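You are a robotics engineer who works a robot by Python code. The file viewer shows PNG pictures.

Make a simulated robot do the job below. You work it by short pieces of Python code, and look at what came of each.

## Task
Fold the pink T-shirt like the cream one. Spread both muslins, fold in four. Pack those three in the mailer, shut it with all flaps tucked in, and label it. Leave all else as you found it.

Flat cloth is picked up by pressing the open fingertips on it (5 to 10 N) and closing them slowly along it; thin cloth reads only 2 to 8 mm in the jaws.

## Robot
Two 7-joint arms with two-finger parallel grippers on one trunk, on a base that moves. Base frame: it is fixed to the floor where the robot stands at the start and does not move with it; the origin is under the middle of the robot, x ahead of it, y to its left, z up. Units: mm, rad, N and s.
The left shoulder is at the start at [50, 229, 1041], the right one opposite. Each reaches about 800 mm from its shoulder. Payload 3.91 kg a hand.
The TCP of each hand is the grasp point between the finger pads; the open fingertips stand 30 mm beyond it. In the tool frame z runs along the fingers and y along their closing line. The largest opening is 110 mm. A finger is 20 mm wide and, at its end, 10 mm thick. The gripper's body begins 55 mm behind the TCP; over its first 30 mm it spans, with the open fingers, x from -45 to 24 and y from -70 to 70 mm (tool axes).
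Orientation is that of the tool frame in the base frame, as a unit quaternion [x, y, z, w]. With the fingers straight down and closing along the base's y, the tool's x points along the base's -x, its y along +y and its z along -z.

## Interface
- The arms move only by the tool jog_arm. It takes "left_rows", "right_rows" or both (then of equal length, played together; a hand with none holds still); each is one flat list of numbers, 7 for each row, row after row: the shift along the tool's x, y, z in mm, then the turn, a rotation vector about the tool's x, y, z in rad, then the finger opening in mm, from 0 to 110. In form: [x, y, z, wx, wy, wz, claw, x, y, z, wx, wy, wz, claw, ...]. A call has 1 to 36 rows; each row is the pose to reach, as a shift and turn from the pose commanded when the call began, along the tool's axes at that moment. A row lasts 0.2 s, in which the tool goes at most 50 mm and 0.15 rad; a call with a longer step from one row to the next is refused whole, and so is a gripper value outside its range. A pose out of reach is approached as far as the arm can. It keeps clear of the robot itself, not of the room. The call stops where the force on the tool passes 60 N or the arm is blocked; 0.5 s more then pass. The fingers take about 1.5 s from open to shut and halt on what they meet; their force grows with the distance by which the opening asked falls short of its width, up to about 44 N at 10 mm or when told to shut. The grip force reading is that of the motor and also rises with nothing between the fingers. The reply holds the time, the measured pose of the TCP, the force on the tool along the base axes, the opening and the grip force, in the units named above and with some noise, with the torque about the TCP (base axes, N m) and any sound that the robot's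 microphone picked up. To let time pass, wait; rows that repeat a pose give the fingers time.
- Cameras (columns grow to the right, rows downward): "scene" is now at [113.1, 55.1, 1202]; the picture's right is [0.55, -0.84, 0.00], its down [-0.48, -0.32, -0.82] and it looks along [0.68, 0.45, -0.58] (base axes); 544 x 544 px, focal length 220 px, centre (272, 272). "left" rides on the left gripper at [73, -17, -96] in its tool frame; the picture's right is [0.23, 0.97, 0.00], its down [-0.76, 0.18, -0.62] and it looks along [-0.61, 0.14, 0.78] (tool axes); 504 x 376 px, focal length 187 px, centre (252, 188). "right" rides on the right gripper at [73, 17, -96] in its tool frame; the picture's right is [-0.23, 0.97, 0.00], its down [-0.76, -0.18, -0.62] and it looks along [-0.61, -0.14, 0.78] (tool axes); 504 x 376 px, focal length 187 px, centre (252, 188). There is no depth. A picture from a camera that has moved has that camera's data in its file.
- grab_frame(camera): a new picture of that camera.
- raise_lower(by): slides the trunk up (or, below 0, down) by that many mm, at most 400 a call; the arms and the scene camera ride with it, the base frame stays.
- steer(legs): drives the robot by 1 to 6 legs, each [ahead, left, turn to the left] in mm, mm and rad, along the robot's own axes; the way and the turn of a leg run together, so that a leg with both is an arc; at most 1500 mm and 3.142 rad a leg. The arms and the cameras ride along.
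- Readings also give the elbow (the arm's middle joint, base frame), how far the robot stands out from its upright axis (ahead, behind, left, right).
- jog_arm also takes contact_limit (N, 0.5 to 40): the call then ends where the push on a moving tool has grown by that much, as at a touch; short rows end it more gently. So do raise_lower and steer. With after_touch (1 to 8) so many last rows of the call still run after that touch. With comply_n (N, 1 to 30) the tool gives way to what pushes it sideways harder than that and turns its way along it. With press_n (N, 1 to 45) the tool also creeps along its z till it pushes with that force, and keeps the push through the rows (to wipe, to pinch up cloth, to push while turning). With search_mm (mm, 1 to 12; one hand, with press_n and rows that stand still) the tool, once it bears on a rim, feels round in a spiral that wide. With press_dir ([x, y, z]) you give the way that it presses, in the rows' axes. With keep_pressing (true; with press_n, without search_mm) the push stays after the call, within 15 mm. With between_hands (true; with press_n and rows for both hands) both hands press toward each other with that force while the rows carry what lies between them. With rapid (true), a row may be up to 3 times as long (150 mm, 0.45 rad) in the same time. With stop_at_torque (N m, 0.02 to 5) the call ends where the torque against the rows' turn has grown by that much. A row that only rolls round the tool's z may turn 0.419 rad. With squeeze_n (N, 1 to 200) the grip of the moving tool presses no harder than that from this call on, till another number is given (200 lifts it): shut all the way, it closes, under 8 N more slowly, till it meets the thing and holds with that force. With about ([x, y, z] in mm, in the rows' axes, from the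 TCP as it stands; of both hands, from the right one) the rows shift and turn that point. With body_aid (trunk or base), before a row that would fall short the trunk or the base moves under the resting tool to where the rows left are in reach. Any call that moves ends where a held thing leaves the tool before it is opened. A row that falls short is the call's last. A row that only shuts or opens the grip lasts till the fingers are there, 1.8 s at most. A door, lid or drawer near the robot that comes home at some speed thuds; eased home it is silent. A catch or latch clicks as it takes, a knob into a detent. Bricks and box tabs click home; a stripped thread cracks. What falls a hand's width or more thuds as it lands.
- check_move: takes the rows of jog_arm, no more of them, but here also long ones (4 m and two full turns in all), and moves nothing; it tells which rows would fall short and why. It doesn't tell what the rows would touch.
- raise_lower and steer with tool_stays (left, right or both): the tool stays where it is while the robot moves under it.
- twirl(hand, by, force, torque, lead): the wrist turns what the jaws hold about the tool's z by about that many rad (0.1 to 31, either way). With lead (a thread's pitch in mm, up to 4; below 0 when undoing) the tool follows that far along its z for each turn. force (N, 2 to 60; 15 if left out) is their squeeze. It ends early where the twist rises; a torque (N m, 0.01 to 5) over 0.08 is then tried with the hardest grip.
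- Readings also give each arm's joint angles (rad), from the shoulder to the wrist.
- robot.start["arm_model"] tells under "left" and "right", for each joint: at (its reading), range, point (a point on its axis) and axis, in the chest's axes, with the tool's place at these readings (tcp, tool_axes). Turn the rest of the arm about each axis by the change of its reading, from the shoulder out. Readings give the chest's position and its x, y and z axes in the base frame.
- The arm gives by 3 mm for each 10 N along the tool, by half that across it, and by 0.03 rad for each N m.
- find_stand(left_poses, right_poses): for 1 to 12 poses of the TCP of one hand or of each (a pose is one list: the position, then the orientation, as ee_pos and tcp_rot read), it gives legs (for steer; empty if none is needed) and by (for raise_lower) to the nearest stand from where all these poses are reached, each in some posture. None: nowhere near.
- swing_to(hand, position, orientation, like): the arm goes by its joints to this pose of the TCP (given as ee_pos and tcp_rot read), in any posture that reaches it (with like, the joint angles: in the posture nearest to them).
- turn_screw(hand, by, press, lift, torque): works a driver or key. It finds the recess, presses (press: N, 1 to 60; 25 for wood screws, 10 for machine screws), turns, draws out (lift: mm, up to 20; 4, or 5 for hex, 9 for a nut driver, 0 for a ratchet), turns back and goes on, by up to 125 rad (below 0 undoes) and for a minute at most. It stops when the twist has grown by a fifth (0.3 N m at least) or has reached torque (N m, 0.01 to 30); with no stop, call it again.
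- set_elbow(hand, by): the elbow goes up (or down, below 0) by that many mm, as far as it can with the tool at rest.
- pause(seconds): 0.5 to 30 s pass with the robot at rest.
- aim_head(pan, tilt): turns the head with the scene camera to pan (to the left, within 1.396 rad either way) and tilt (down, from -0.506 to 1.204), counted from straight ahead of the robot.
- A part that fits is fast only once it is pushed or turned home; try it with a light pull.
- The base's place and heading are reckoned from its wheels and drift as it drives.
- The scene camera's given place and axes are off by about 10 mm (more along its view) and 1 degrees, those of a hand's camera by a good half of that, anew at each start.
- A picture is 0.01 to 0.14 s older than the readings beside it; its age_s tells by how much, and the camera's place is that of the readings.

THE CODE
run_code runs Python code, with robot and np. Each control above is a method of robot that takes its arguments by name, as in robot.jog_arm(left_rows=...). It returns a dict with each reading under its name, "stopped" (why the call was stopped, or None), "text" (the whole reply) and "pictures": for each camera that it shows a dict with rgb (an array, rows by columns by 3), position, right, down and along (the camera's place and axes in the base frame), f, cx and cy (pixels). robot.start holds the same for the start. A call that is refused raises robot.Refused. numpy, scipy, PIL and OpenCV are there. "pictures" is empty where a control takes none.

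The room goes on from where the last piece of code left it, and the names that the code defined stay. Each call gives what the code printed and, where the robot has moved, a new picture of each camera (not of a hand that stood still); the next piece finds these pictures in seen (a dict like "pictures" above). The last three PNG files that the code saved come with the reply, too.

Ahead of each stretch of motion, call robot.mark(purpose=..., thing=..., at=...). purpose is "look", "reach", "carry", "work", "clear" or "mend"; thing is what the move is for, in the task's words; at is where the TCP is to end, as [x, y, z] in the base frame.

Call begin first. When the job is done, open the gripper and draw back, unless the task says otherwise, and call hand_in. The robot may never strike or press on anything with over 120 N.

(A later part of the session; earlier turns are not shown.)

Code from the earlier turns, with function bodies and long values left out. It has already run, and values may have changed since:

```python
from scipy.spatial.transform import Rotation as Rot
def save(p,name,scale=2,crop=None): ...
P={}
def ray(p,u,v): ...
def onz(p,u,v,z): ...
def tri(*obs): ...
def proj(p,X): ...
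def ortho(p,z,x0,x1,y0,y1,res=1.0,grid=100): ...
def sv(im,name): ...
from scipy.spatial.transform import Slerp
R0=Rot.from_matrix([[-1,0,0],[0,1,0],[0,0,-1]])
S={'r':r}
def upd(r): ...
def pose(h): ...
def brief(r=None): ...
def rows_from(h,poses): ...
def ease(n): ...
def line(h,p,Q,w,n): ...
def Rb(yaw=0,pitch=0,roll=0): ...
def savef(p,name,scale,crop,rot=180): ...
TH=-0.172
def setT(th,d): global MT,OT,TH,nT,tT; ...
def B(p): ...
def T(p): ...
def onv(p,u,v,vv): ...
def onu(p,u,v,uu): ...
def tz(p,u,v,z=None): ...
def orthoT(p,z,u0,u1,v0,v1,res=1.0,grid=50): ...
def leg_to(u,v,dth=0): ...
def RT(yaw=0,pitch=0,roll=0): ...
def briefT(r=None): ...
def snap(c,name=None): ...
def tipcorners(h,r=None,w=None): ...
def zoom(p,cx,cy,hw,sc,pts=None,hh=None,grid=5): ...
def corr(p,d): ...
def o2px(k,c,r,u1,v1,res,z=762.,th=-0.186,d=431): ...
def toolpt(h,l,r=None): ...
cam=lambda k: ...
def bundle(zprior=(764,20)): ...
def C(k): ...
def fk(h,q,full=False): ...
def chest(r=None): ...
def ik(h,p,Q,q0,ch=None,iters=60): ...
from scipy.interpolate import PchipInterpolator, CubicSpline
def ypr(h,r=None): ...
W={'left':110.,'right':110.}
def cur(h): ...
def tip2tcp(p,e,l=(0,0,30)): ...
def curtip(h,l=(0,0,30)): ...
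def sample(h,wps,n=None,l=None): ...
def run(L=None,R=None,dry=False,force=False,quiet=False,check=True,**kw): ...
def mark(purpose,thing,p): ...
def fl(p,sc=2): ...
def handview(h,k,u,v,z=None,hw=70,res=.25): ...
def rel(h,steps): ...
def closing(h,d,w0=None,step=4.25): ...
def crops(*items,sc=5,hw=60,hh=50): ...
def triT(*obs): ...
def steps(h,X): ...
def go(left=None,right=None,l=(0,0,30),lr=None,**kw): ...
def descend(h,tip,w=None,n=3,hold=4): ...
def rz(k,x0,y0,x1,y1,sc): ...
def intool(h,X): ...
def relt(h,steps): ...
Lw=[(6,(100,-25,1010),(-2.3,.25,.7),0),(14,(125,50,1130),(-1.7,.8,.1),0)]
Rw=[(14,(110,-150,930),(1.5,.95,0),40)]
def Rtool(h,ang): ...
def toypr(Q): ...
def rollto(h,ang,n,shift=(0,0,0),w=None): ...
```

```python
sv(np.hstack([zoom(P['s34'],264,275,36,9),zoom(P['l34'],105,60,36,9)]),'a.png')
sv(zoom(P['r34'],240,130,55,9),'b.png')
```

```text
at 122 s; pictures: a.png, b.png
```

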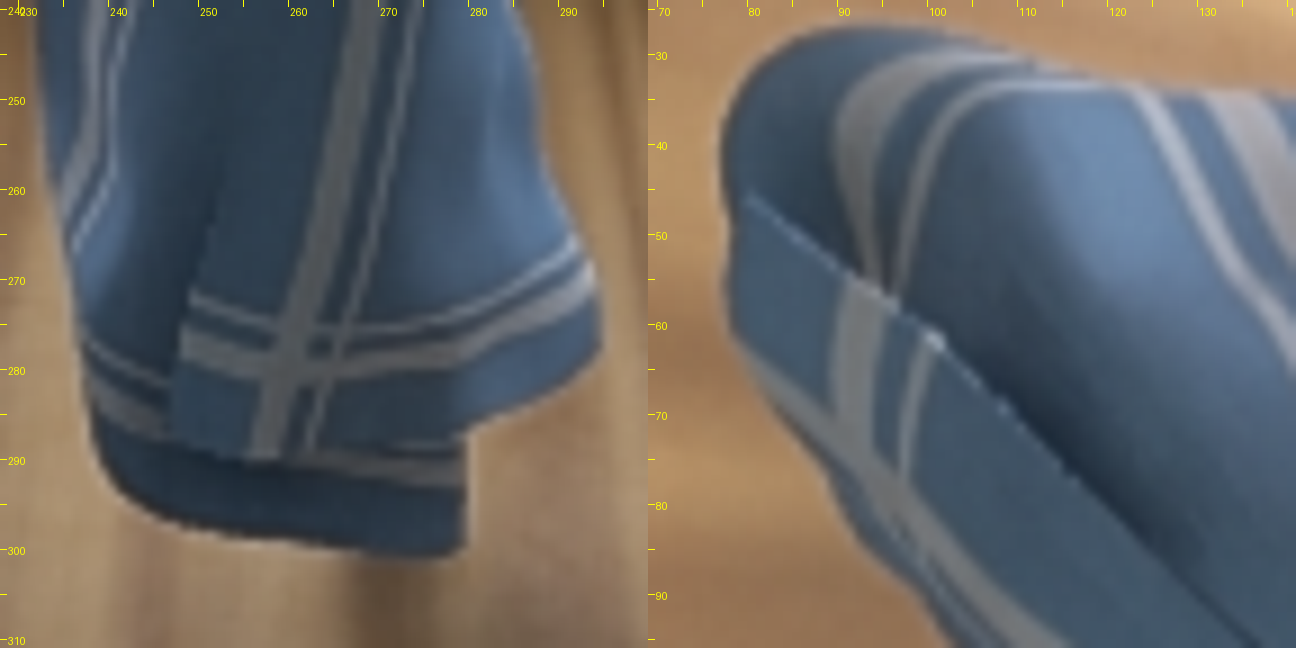

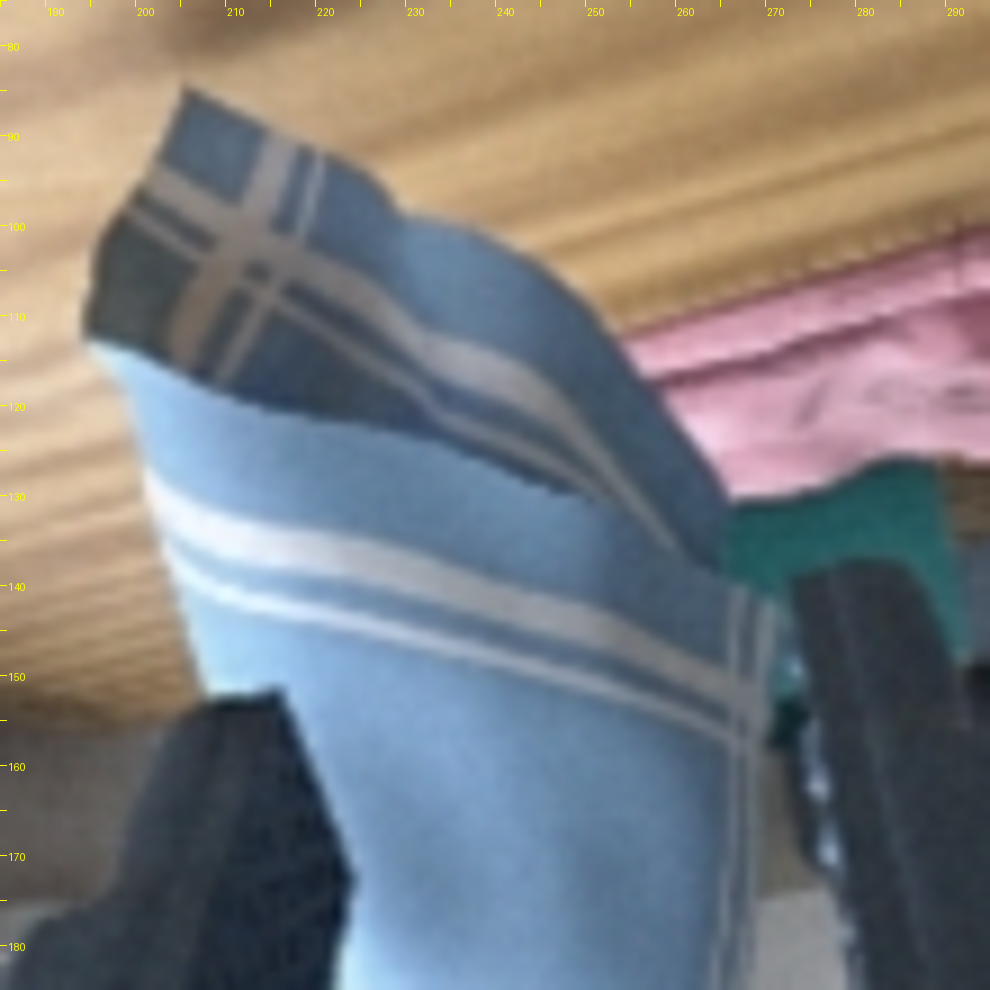

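```python
print('D',triT(('s34',246.5,288),('l34',79.5,45.5)))
print('D wide@DA',triT(('s34',248,277),('l34',93,56)))
print('D cross',triT(('s34',260,279.5),('l34',93,76),('r34',269.5,154)))
print('D wide@DC',triT(('s34',257.3,290),('r34',270.5,141.5)))
print('C',triT(('s34',279.5,300.5),('r34',205.5,84.5)))
print('tip',curtip('left'))
print('left panel lower edge',triT(('s34',239,293),('l34',80,33)))
```

```text
D (array([113.1,  83.2, 889.1]), [0.2, 0.2])
D wide@DA (array([119. ,  79.1, 912.6]), [0.3, 0.3])
D cross (array([114.9,  57.3, 908.3]), [1.6, 2.8, 4.0])
D wide@DC (array([107.6,  62.1, 886.1]), [2.4, 2.4])
C (array([187.1,  16.7, 773.4]), [6.6, 6.6])
tip [ 155.20793478   55.51354634 1130.68315232]
left panel lower edge (array([117.6,  96.8, 871.8]), [2.9, 2.9])
at 122 s; pictures: none, as the robot has not moved
```

```python
def nrm(a): a=np.asarray(a,float); return a/np.linalg.norm(a)
def Qzx(z,x):
    z=nrm(z); x=np.asarray(x,float); x=nrm(x-z*(x@z)); return Rot.from_matrix(MT@np.stack([x,np.cross(z,x),z],1))
def axesT(Q): return (MT.T@Q.as_matrix()).T.round(2)
def sample(h,wps,n=None,l=None):
    l=(0,0,0) if l is None else l
    Qs=[pose(h)[1]]+[w[2] if isinstance(w[2],Rot) else RT(*w[2]) for w in wps]
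    ts=np.array([0]+[w[0] for w in wps],float); tt=np.r_[-1,ts,ts[-1]+1]
    pad=lambda Y:np.vstack([Y[0],Y,Y[-1]])
    fp=PchipInterpolator(tt,pad(np.array([curtip(h,l)]+[w[1] for w in wps],float)))
    q=np.array([Q.as_quat() for Q in Qs])
    for i in range(1,len(q)):
        if q[i]@q[i-1]<0: q[i]*=-1
    Qm=Qs[len(Qs)//2]; ql=np.array([(Qm.inv()*Q).as_rotvec() for Q in Qs])
    fq=PchipInterpolator(tt,pad(ql))
    ws=[W[h]]+[w[3] for w in wps]; out=[]
    for k in range(1,int(n or ts[-1])+1):
        t=min(k,ts[-1]); Q=Qm*Rot.from_rotvec(fq(t)); out.append((B(fp(t))-Q.apply(l),Q,float(np.interp(k,ts,ws))))
    return out
def simulate(h,X,every=3):
    q=S['r'][h+'_joint angles']
    for i,(p,Q,w) in enumerate(X):
        q,e,a,pts=ik(h,p,Q,q)
        if i%every==every-1 or i==len(X)-1: print(h[0],i+1,'tcp',T(p).round(),'err',round(e),round(a,2),'q',q.round(2),'elb',pts[3].round(),'wr',pts[5].round())
Rz=Rot.from_euler('z',.43)
DA=Rz.apply(nrm([.24,-.17,.96])); DC=Rz.apply(nrm([-.25,-.96,-.1])); nn=nrm(np.cross(DA,DC))
A1=np.array([200,40,1195.]); D1=A1+Rz.apply([-42,28,-242])
def grasp_frame(e1,e2,nn,phi=.55,beta=.9):
    e2p=nrm(e2-e1*(e1@e2)); e=e1*np.cos(phi)+e2p*np.sin(phi); x=-(e1*np.sin(phi)-e2p*np.cos(phi))
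    z=np.cos(beta)*nn+np.sin(beta)*e; return Qzx(z,x),z,e
Qg,zg,eg=grasp_frame(DA,DC,nn); print(D1,axesT(Qg))
Lw=[(10,A1,(-1.02,0,.85),0),(18,A1,(-1.02,0,.85),0)]
Qh=Slerp([0,1],Rot.concatenate([pose('right')[1],Qg]))(.55)
Rw=[(9,(90,-70,935),Qh,38),(18,D1+17*eg-55*zg,Qg,36)]
simulate('right',sample('right',Rw,l=(0,0,30))); go(Lw,Rw,dry=True)
```

```text
[150.15105605  47.94246729 953.        ] [[-0.   -0.81 -0.59]
 [ 0.53  0.5  -0.69]
 [ 0.85 -0.32  0.43]]
r 3 tcp [  97. -159.  948.] err 0 0.0 q [ 1.4   1.45 -1.33  2.22  2.13 -0.81 -0.87] elb [-186. -498. 1036.] wr [  45. -306. 1057.]
r 6 tcp [  75. -123.  946.] err 48 0.09 q [ 1.12  1.41 -1.13  2.41  1.22 -0.57 -0.17] elb [-176. -495. 1019.] wr [   5. -256. 1034.]
r 9 tcp [ 62. -79. 941.] err 100 0.08 q [ 0.28  0.51 -0.81  2.41 -0.39 -1.09  0.07] elb [-153. -332.  779.] wr [-39. -93. 921.]
r 12 tcp [ 65. -24. 936.] err 18 0.03 q [-0.13  0.06 -0.93  2.41 -1.21 -1.01 -0.11] elb [-269. -196.  732.] wr [-115.  -11.  913.]
r 15 tcp [ 77.  37. 932.] err 0 0.0 q [-0.06 -0.1  -1.03  2.05 -1.8  -1.1   0.24] elb [-248. -143.  735.] wr [-99.  79. 872.]
r 18 tcp [ 84.  65. 930.] err 0 0.0 q [ 0.04 -0.19 -1.05  1.82 -1.98 -1.24  0.38] elb [-220. -116.  741.] wr [-77. 125. 849.]
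left max step 10.5 0.055
right max step 18.8 0.146
right hand would fall short: row 7, 8, 9, 10, 11, 12, 13, 14, 15, 16, 17, 18, 19, 20, 21 (row 7: joint 4 at its end (1 is at the shoulder); short by 15.0 mm and 0.157 rad; another posture of the arm reaches the last pose; with body_aid the robot looks for a place from which the rows are in reach)
at 122 s; pictures: scene
```

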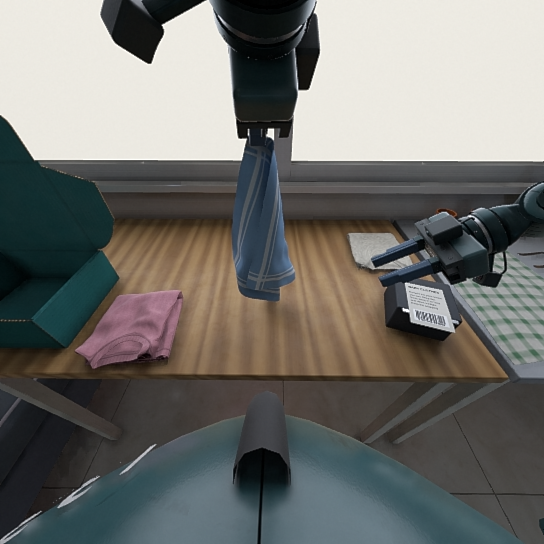

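```python
mark('work','blue muslin',cur('left')+[0,0,100])
upd(robot.raise_lower(by=100)); briefT()
A1=np.array([262,30,1245.]); D1=A1+Rz.apply([-42,28,-242])
Lw=[(10,A1,(-1.02,0,.85),0),(20,A1,(-1.02,0,.85),0)]
Qh=Slerp([0,1],Rot.concatenate([pose('right')[1],Qg]))(.5)
Rw=[(10,(175,-85,1000),Qh,38),(20,D1+17*eg-55*zg,Qg,36)]
simulate('right',sample('right',Rw,l=(0,0,30))); go(Lw,Rw,dry=True)
```

```text
t 123.9 stopped: None | base [-294.   36.] 0.002 chest z 1141.6
  left [ 134.    52.3 1250.5] ypr [-1.451 -0.003  0.799] F [-0.7 -0.3  1.3] w 1.8 g 44.0 elb [ -16.  334. 1345.] q [ 2.3   0.28 -1.51  1.8   1.52 -1.72  0.02]
  right [ 108.2 -173.9 1046.9] ypr [ 1.503  0.954 -0.003] F [-0.3 -0.6  0.2] w 39.4 g 0.1 elb [-156. -491. 1132.] q [ 1.41  1.35 -1.34  1.99  2.35 -1.07 -1.04]
r 3 tcp [ 118. -165. 1041.] err 0 0.0 q [ 1.4   1.38 -1.35  2.09  2.21 -0.88 -0.96] elb [-164. -493. 1133.] wr [  77. -314. 1151.]
r 6 tcp [ 136. -140. 1027.] err 0 0.0 q [ 1.41  1.38 -1.46  2.31  1.45 -0.52 -0.37] elb [-165. -493. 1131.] wr [  32. -267. 1124.]
r 9 tcp [ 148. -107. 1012.] err 12 0.01 q [ 1.03  1.16 -1.28  2.41  0.23 -0.78  0.5 ] elb [-118. -469. 1074.] wr [   4. -194. 1073.]
r 12 tcp [ 146.  -67. 1001.] err 6 0.0 q [ 0.67  0.77 -1.19  2.41 -0.43 -1.27  0.47] elb [ -88. -394.  961.] wr [ -34. -104. 1021.]
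r 15 tcp [144.  -7. 990.] err 0 0.0 q [ 0.61  0.37 -1.36  2.11 -1.04 -1.56  0.44] elb [ -69. -286.  900.] wr [-43.   7. 960.]
r 18 tcp [145.  43. 982.] err 0 0.0 q [ 0.61  0.1  -1.43  1.72 -1.36 -1.72  0.51] elb [ -60. -202.  889.] wr [-23.  95. 910.]
r 20 tcp [146.  55. 980.] err 0 0.0 q [ 0.62  0.03 -1.44  1.61 -1.42 -1.76  0.53] elb [ -58. -182.  891.] wr [-15. 115. 899.]
left max step 17.1 0.064
right max step 20.8 0.139
every row is in reach
at 124 s; pictures: scene, right, left
```

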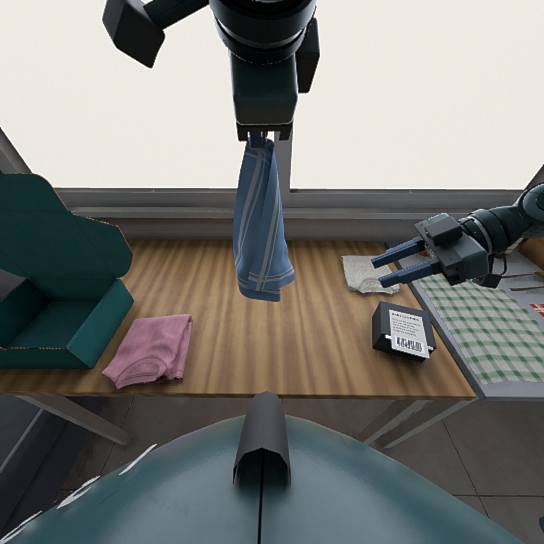

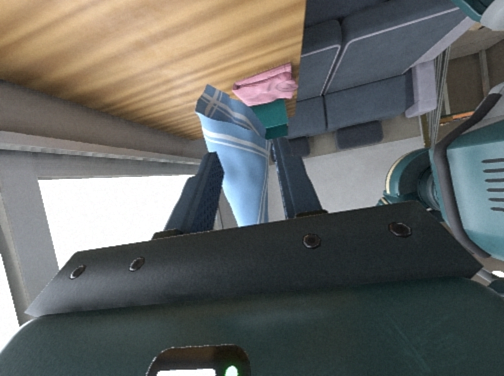

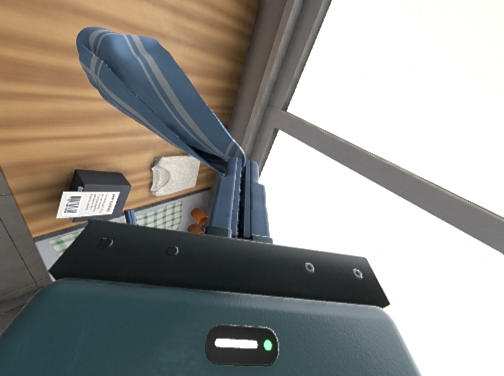

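```python
mark('reach','blue muslin',D1+17*eg-85*zg)
go(Lw,Rw)
snap('left','l35');snap('right','r35');snap('scene','s35')
Dp=B(D1)
sv(np.hstack([zoom(P[k],*proj(C(k),Dp),36,9,[proj(C(k),Dp)]) for k in('s35','l35')]),'a.png')
sv(zoom(P['r35'],*proj(C('r35'),Dp),70,7,[proj(C('r35'),Dp)],grid=10),'b.png')
```

```text
t 128.2 stopped: None | base [-294.   36.] 0.002 chest z 1141.0
  left [ 242.2   18.3 1265.6] ypr [-1.017  0.001  0.847] F [-0.1 -0.9  1.3] w 1.8 g 44.1 elb [  -2.  211. 1333.] q [ 2.26 -0.11 -1.71  1.07  1.41 -1.8  -0.  ]
  right [146.   53.8 979.3] ypr [ 1.56   0.63  -2.119] F [-0.7 -0.3 -0.4] w 36.4 g 0.0 elb [ -62. -183.  887.] q [ 0.61  0.03 -1.42  1.61 -1.43 -1.74  0.52]
at 128 s; pictures: scene, right, left, a.png, b.png
```

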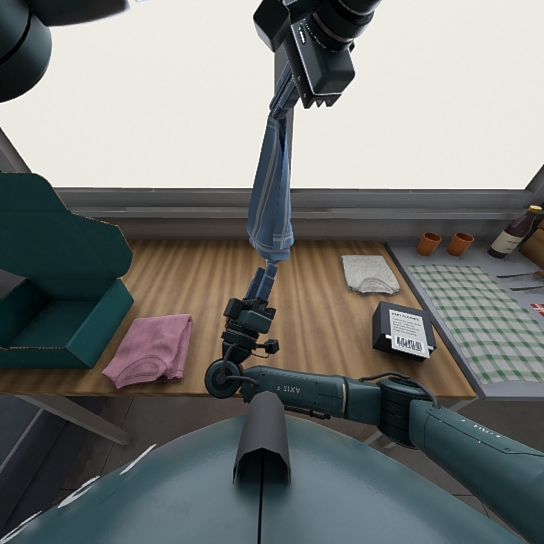

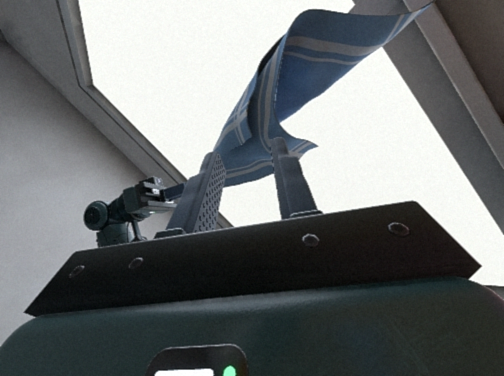

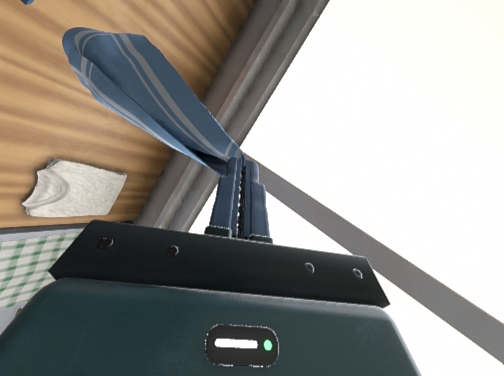

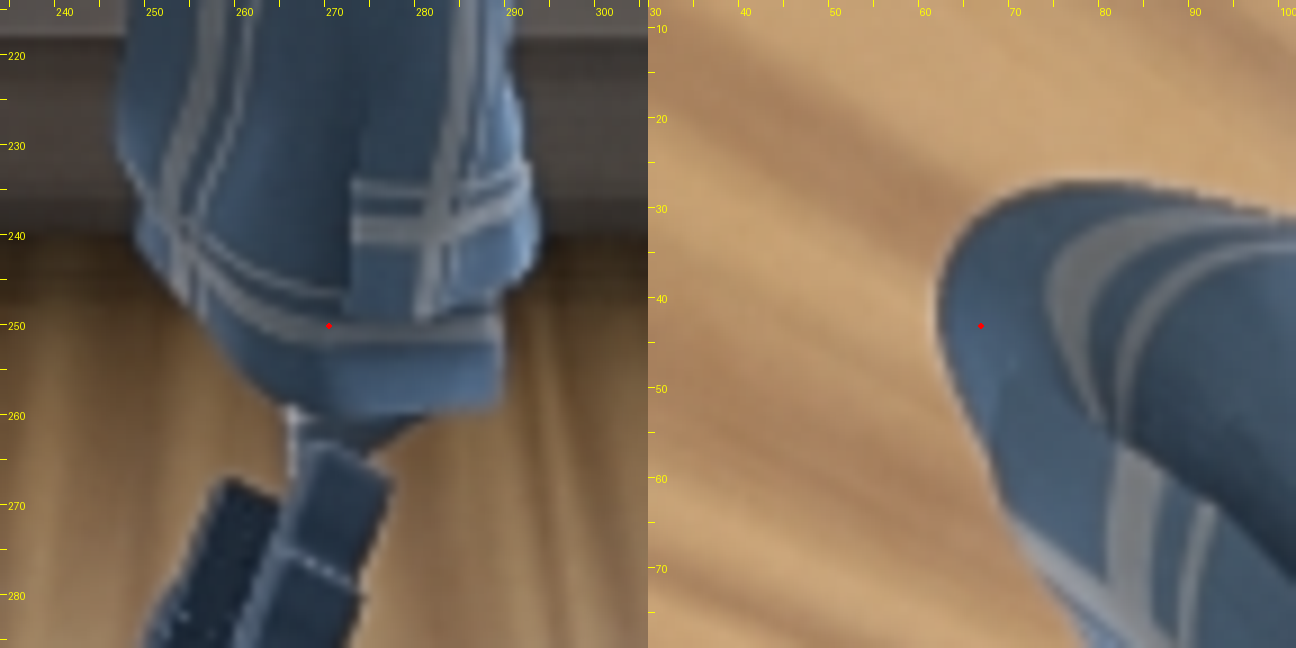

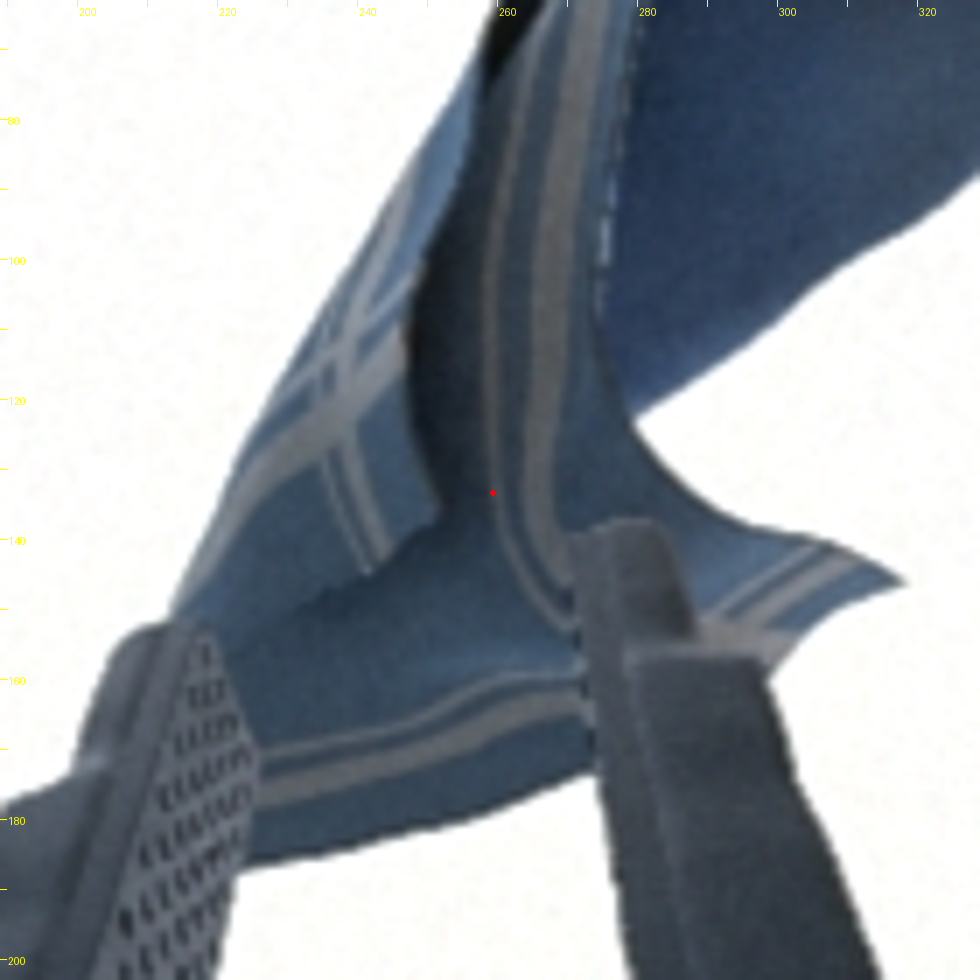

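```python
D,e=triT(('s35',272.5,248.3),('r35',252,136)); print('D',D,e,intool('right',D))
a,e=triT(('s35',273,239.5),('r35',242.8,144),('l35',85,57.5)); print('wide@DA',a,e,intool('right',a))
b,e=triT(('s35',281.3,249),('r35',246.5,113)); print('wide@DC',b,e,intool('right',b))
c_,e=triT(('s35',282,239),('r35',237,122.5),('l35',83,73)); print('cross',c_,e,intool('right',c_))
Bc,e=triT(('s35',249,240),('r35',318,146)); print('B?',Bc,e)
# layer behind: its wide stripe seen from head and hand
for px in [(267,140),(265.5,125),(266,110)]:
    o,d=ray(C('r35'),*px)
    print(px,[(T(o+d*t).round().tolist(),proj(C('s35'),o+d*t).round(1).tolist()) for t in (190,205,220,235)])
```

```text
D [ 210.    34.3 1009.9] [0.7, 0.7] [-2.8  2.9 73.5]
wide@DA [ 217.5   34.1 1030.9] [3.1, 2.0, 3.4] [-15.1  -7.7  88.8]
wide@DC [ 216.8   15.6 1003.1] [1.3, 1.3] [16.2  1.9 82.3]
cross [ 224.3   15.7 1025.2] [2.7, 1.5, 3.9] [ 3.1 -9.4 98. ]
B? [262.5  89.5 995.1] [0.0, 0.0]
(267, 140) [([224.0, 47.0, 1011.0], [266.2, 244.2]), ([235.0, 48.0, 1021.0], [266.0, 237.5]), ([247.0, 49.0, 1030.0], [265.7, 230.9]), ([258.0, 49.0, 1040.0], [265.5, 224.4])]
(265.5, 125) [([229.0, 36.0, 1005.0], [271.5, 245.1]), ([241.0, 36.0, 1014.0], [271.7, 238.6]), ([253.0, 35.0, 1023.0], [271.8, 232.2]), ([265.0, 35.0, 1032.0], [271.9, 225.9])]
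(266, 110) [([234.0, 26.0, 997.0], [275.9, 246.5]), ([246.0, 25.0, 1006.0], [276.3, 240.3]), ([258.0, 24.0, 1014.0], [276.7, 234.1]), ([271.0, 23.0, 1023.0], [277.2, 228.0])]
at 128 s; pictures: none, as the robot has not moved
```

```python
mark('reach','blue muslin',T(toolpt('right',(1,-12,63))))
run(None,relt('right',[((0,-1,12),33),((0,-3,28),29),((0,-4,42),26),((0,-6,52),26),((1,-10,60),26),((1,-12,63),26)]))
snap('left','l36');snap('right','r36');snap('scene','s36')
sv(np.hstack([zoom(P['r36'],245,150,60,6,grid=10),zoom(P['s36'],275,245,30,12)]),'a.png'); sv(zoom(P['l36'],85,65,60,6,grid=10),'b.png')
```

```text
t 129.7 stopped: None | base [-294.   36.] 0.002 chest z 1141.0
  left [ 242.4   18.5 1265.5] ypr [-1.016 -0.001  0.846] F [-0.1 -0.8  1.4] w 1.8 g 44.2 elb [  -2.  211. 1333.] q [ 2.26 -0.11 -1.71  1.07  1.41 -1.8  -0.  ]
  right [ 193.1   27.8 1014.2] ypr [ 1.56   0.628 -2.121] F [-1.   0.  -0.5] w 26.4 g 0.1 elb [ -41. -202.  904.] q [ 0.68  0.09 -1.32  1.66 -1.34 -1.64  0.5 ]
at 130 s; pictures: scene, right, a.png, b.png
```

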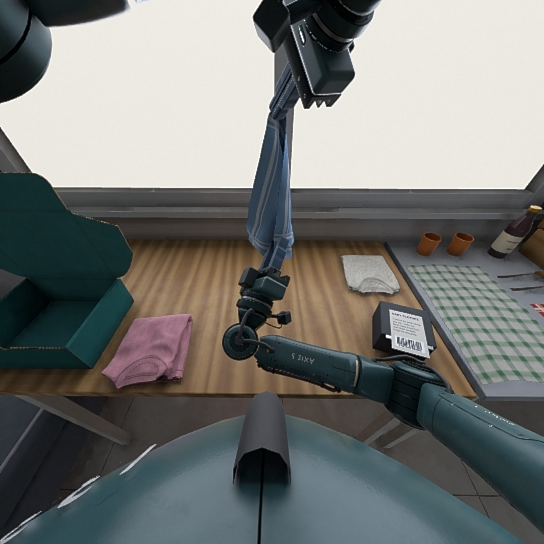

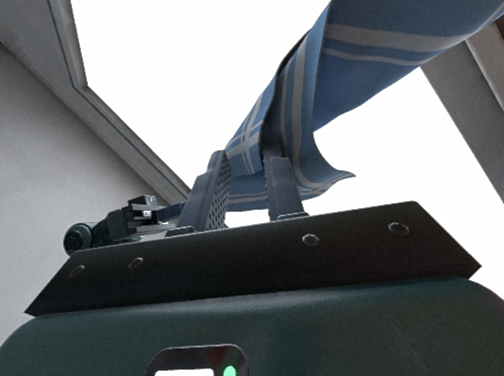

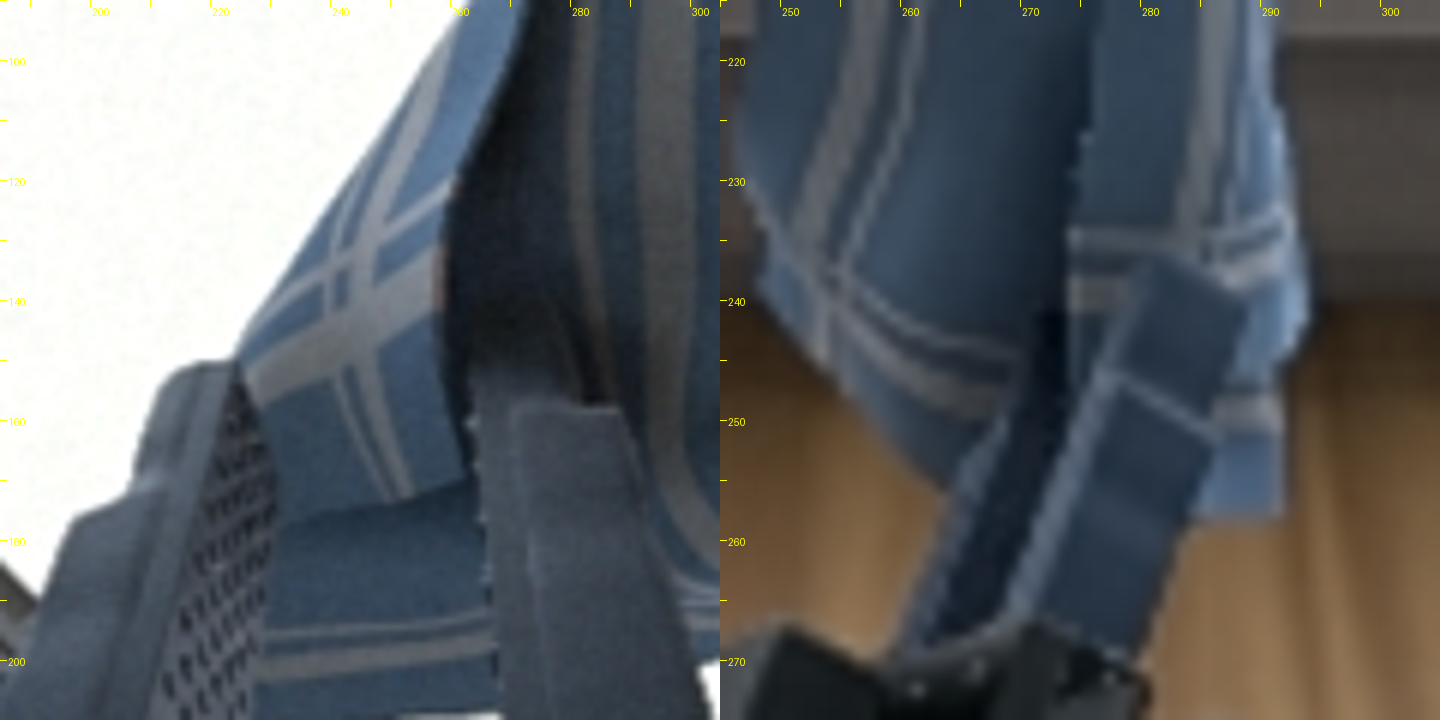

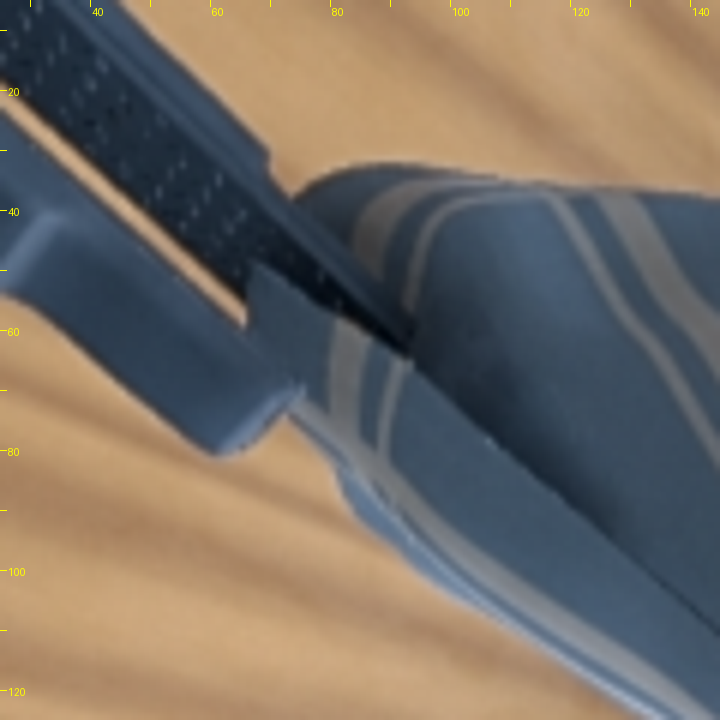

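```python
def Qcorner(h,inpl,tilt,yaw=0):
    inw=np.array([0,-1.,0]) if h=='left' else np.array([0,1.,0]); dv=np.array([np.sin(tilt),0,-np.cos(tilt)])
    Ry=Rot.from_euler('z',yaw)
    return Qzx(Ry.apply(np.cos(inpl)*dv+np.sin(inpl)*inw),Ry.apply(-(np.cos(inpl)*inw-np.sin(inpl)*dv)))
mark('work','blue muslin',(215,-40,1100))
run(None,relt('right',[((0,2,1),12),((0,3,2),0)]))
QL=Qcorner('left',.55,.85); QR=Qcorner('right',.75,.85)
hl=Slerp([0,1],Rot.concatenate([pose('left')[1],QL]))(.5); hr=Slerp([0,1],Rot.concatenate([pose('right')[1],QR]))(.5)
Lw=[(8,(265,110,1180),hl,0),(16,(270,203,1085),QL,0)]
Rw=[(8,(232,-25,1045),hr,0),(16,(270,-12,1085),QR,0)]
simulate('right',sample('right',Rw,l=(0,0,30)),4);simulate('left',sample('left',Lw,l=(0,0,30)),4)
go(Lw,Rw,dry=True)
```

```text
t 130.7 stopped: None | base [-294.   36.] 0.002 chest z 1141.0
  left [ 242.4   18.5 1265.4] ypr [-1.016 -0.001  0.846] F [-0.1 -0.9  1.2] w 1.8 g 44.1 elb [  -2.  211. 1333.] q [ 2.26 -0.11 -1.71  1.07  1.41 -1.8  -0.  ]
  right [ 196.6   29.1 1013.2] ypr [ 1.56   0.628 -2.121] F [-0.7  0.3 -0.2] w 1.9 g 44.0 elb [ -40. -200.  904.] q [ 0.69  0.09 -1.31  1.64 -1.34 -1.64  0.51]
r 4 tcp [ 196.    0. 1024.] err 0 0.0 q [ 0.69  0.32 -1.27  1.96 -1.07 -1.44  0.37] elb [ -46. -272.  913.] wr [ 15.  17. 970.]
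r 8 tcp [ 203.  -33. 1045.] err 0 0.0 q [ 0.83  0.67 -1.15  2.26 -0.36 -1.13  0.16] elb [ -49. -370.  975.] wr [  21.  -87. 1047.]
r 12 tcp [ 230.  -36. 1078.] err 0 0.0 q [ 1.25  0.85 -1.21  2.13  0.63 -0.77 -0.24] elb [ -33. -414. 1079.] wr [  87. -145. 1138.]
r 16 tcp [ 254.  -32. 1099.] err 0 0.0 q [ 1.5   0.82 -1.32  1.87  1.38 -0.72 -0.81] elb [ -16. -406. 1130.] wr [ 149. -162. 1191.]
l 4 tcp [ 242.   53. 1243.] err 0 0.0 q [ 2.23  0.14 -1.68  1.42  1.38 -1.65  0.03] elb [   5.  289. 1329.] wr [ 107.    9. 1370.]
l 8 tcp [ 242.  112. 1200.] err 0 0.0 q [ 2.13  0.53 -1.65  1.8   1.29 -1.35 -0.08] elb [  -4.  405. 1287.] wr [  99.  125. 1324.]
l 12 tcp [ 247.  178. 1141.] err 0 0.0 q [ 1.95  0.91 -1.65  1.97  1.29 -0.95 -0.44] elb [ -48.  498. 1216.] wr [ 112.  247. 1256.]
l 16 tcp [ 251.  219. 1102.] err 0 0.0 q [ 1.82  1.08 -1.66  1.93  1.51 -0.7  -0.87] elb [ -82.  530. 1180.] wr [ 129.  318. 1209.]
left max step 24.0 0.086
right max step 12.7 0.128
every row is in reach
at 131 s; pictures: scene, right
```

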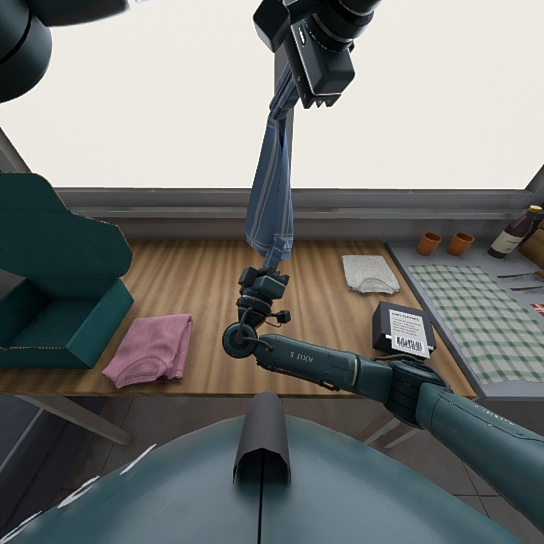

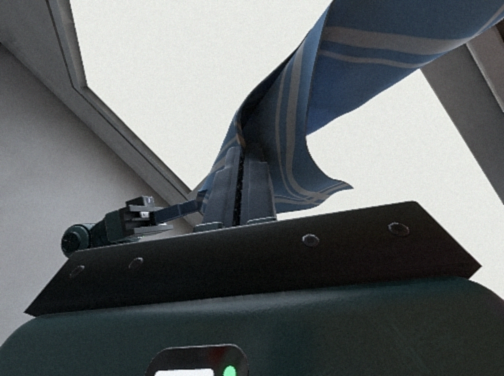

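```python
mark('work','blue muslin',(254,-32,1099))
go(Lw,Rw)
snap('left','l37');snap('right','r37');snap('scene','s37')
save(P['s37'],'a.png',3.5,(120,130,420,380)); sv(np.hstack([fl(P['l37'],1.6),fl(P['r37'],1.6)]),'b.png')
```

```text
t 134.7 stopped: None | base [-294.   36.] 0.002 chest z 1142.1
  left [ 251.4  218.8 1101.9] ypr [-1.999  0.352  0.925] F [-1.4 -0.2  1.1] w 1.8 g 44.0 elb [ -81.  530. 1178.] q [ 1.8   1.08 -1.63  1.93  1.5  -0.71 -0.87]
  right [ 253.7  -32.8 1099.3] ypr [ 2.183  0.462 -1.008] F [-0.4 -0.1 -0.1] w 1.9 g 43.8 elb [ -17. -406. 1132.] q [ 1.51  0.82 -1.34  1.87  1.37 -0.71 -0.8 ]
at 135 s; pictures: scene, right, left, a.png, b.png
```

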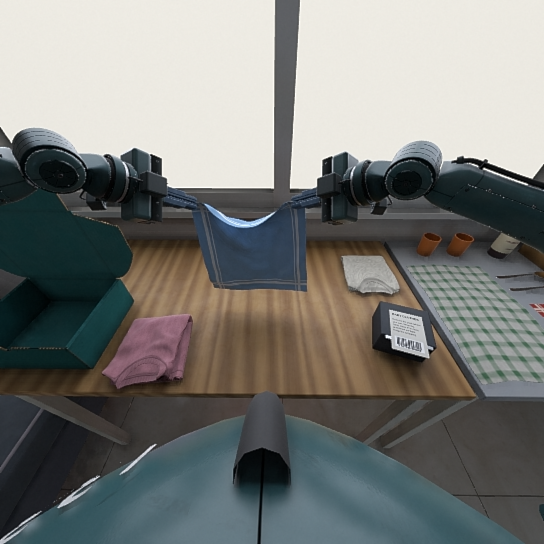

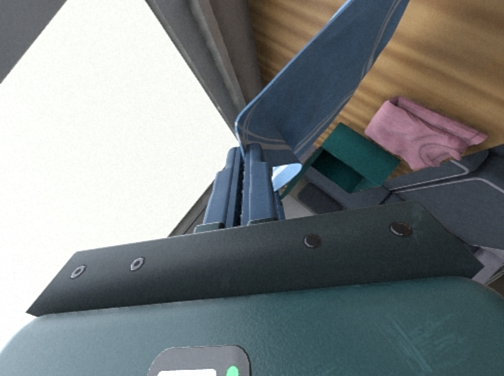

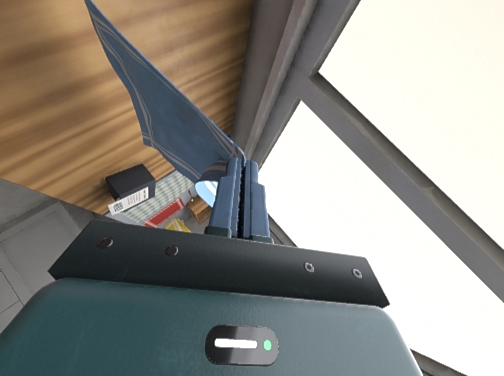

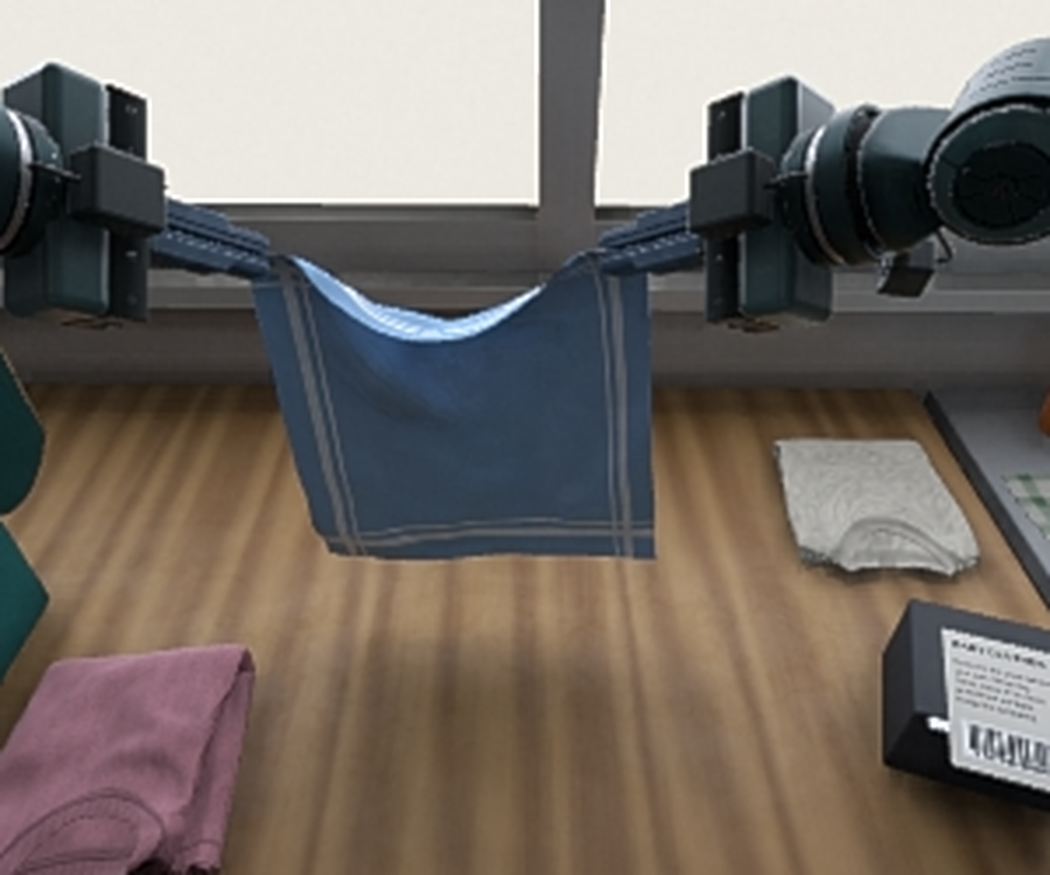

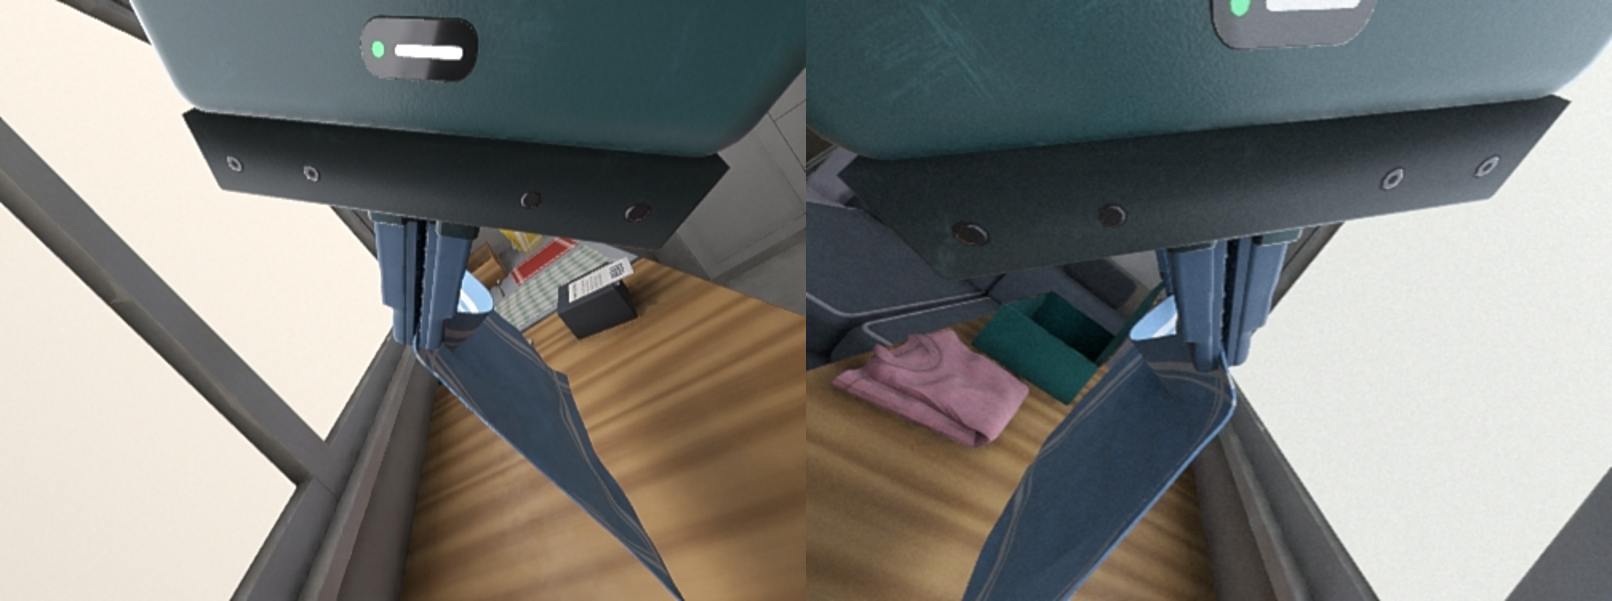

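```python
print(onu(C('s37'),214.6,287.7,280).round(),onu(C('s37'),307,289.3,280).round(), triT(('s37',307,289.3),('l37',144,143)))
vl,vr=214,-24
def both(seq):
    return ([(k,(u,vl,z),Qcorner('left',.6,t),0) for k,u,z,t in seq],[(k,(u,vr,z),Qcorner('right',.8,t),0) for k,u,z,t in seq])
Lw,Rw=both([(4,312,1050,.8),(7,290,1000,.8),(12,205,922,.85),(17,115,843,.95),(23,42,780,1.05)])
simulate('right',sample('right',Rw,l=(0,0,30)),6);simulate('left',sample('left',Lw,l=(0,0,30)),6)
go(Lw,Rw,dry=True)
```

```text
[280. 208. 811.] [280. -71. 804.] (array([248.9, -62.9, 835.7]), [1.9, 1.9])
r 6 tcp [ 285.  -46. 1032.] err 0 0.0 q [ 1.37  0.8  -1.35  1.7   1.56 -0.6  -1.1 ] elb [ -15. -401. 1100.] wr [ 190. -182. 1124.]
r 12 tcp [189. -46. 936.] err 0 0.0 q [ 1.08  0.96 -1.4   2.05  0.93 -0.42 -0.68] elb [ -69. -435. 1054.] wr [  90. -182. 1023.]
r 18 tcp [ 82. -46. 841.] err 0 0.0 q [ 0.36  0.99 -1.11  2.2   0.09 -0.34 -0.41] elb [-168. -441.  971.] wr [ -27. -182.  916.]
r 23 tcp [ 24. -46. 790.] err 0 0.0 q [-0.11  0.89 -0.88  2.16 -0.31 -0.2  -0.4 ] elb [-250. -424.  936.] wr [ -91. -182.  856.]
l 6 tcp [ 282.  231. 1035.] err 0 0.0 q [ 1.64  1.04 -1.66  1.77  1.65 -0.58 -1.13] elb [ -67.  523. 1153.] wr [ 170.  338. 1144.]
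l 12 tcp [186. 231. 938.] err 0 0.0 q [ 1.41  1.25 -1.74  2.12  0.95 -0.36 -0.64] elb [-126.  554. 1120.] wr [  69.  338. 1042.]
l 18 tcp [ 79. 231. 844.] err 0 0.0 q [ 0.49  1.35 -1.31  2.28 -0.47 -0.33  0.28] elb [-194.  564. 1069.] wr [-50. 338. 932.]
l 23 tcp [ 21. 231. 792.] err 0 0.0 q [ 0.1   1.3  -1.21  2.22 -1.2  -0.45  0.72] elb [-223.  560. 1043.] wr [-116.  338.  870.]
left max step 25.9 0.024
right max step 25.8 0.027
every row is in reach
at 136 s; pictures: scene
```

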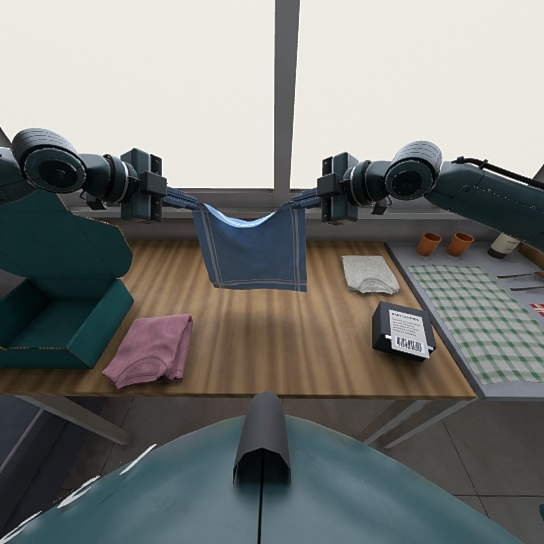

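```python
mark('work','blue muslin',(24,-46,790))
go(Lw,Rw)
snap('left','l38');snap('right','r38');snap('scene','s38')
sv(orthoT(C('s38'),760,-40,400,-250,480,0.6),'a.png'); sv(np.hstack([fl(P['l38'],1.6),fl(P['r38'],1.6)]),'b.png')
```

```text
t 141.0 stopped: None | base [-294.   36.] 0.002 chest z 1140.8
  left [ 22.1 232.4 791.7] ypr [-2.112  0.286  1.133] F [-1.4 -0.5  1.6] w 1.8 g 44.4 elb [-226.  560. 1041.] q [ 0.06  1.3  -1.16  2.21 -1.22 -0.44  0.74]
  right [ 21.3 -45.8 791.6] ypr [ 2.302  0.374 -1.186] F [-0.5 -0.5 -0.1] w 1.8 g 43.7 elb [-251. -426.  937.] q [-0.11  0.9  -0.87  2.17 -0.28 -0.21 -0.42]
at 141 s; pictures: scene, right, left, a.png, b.png
```

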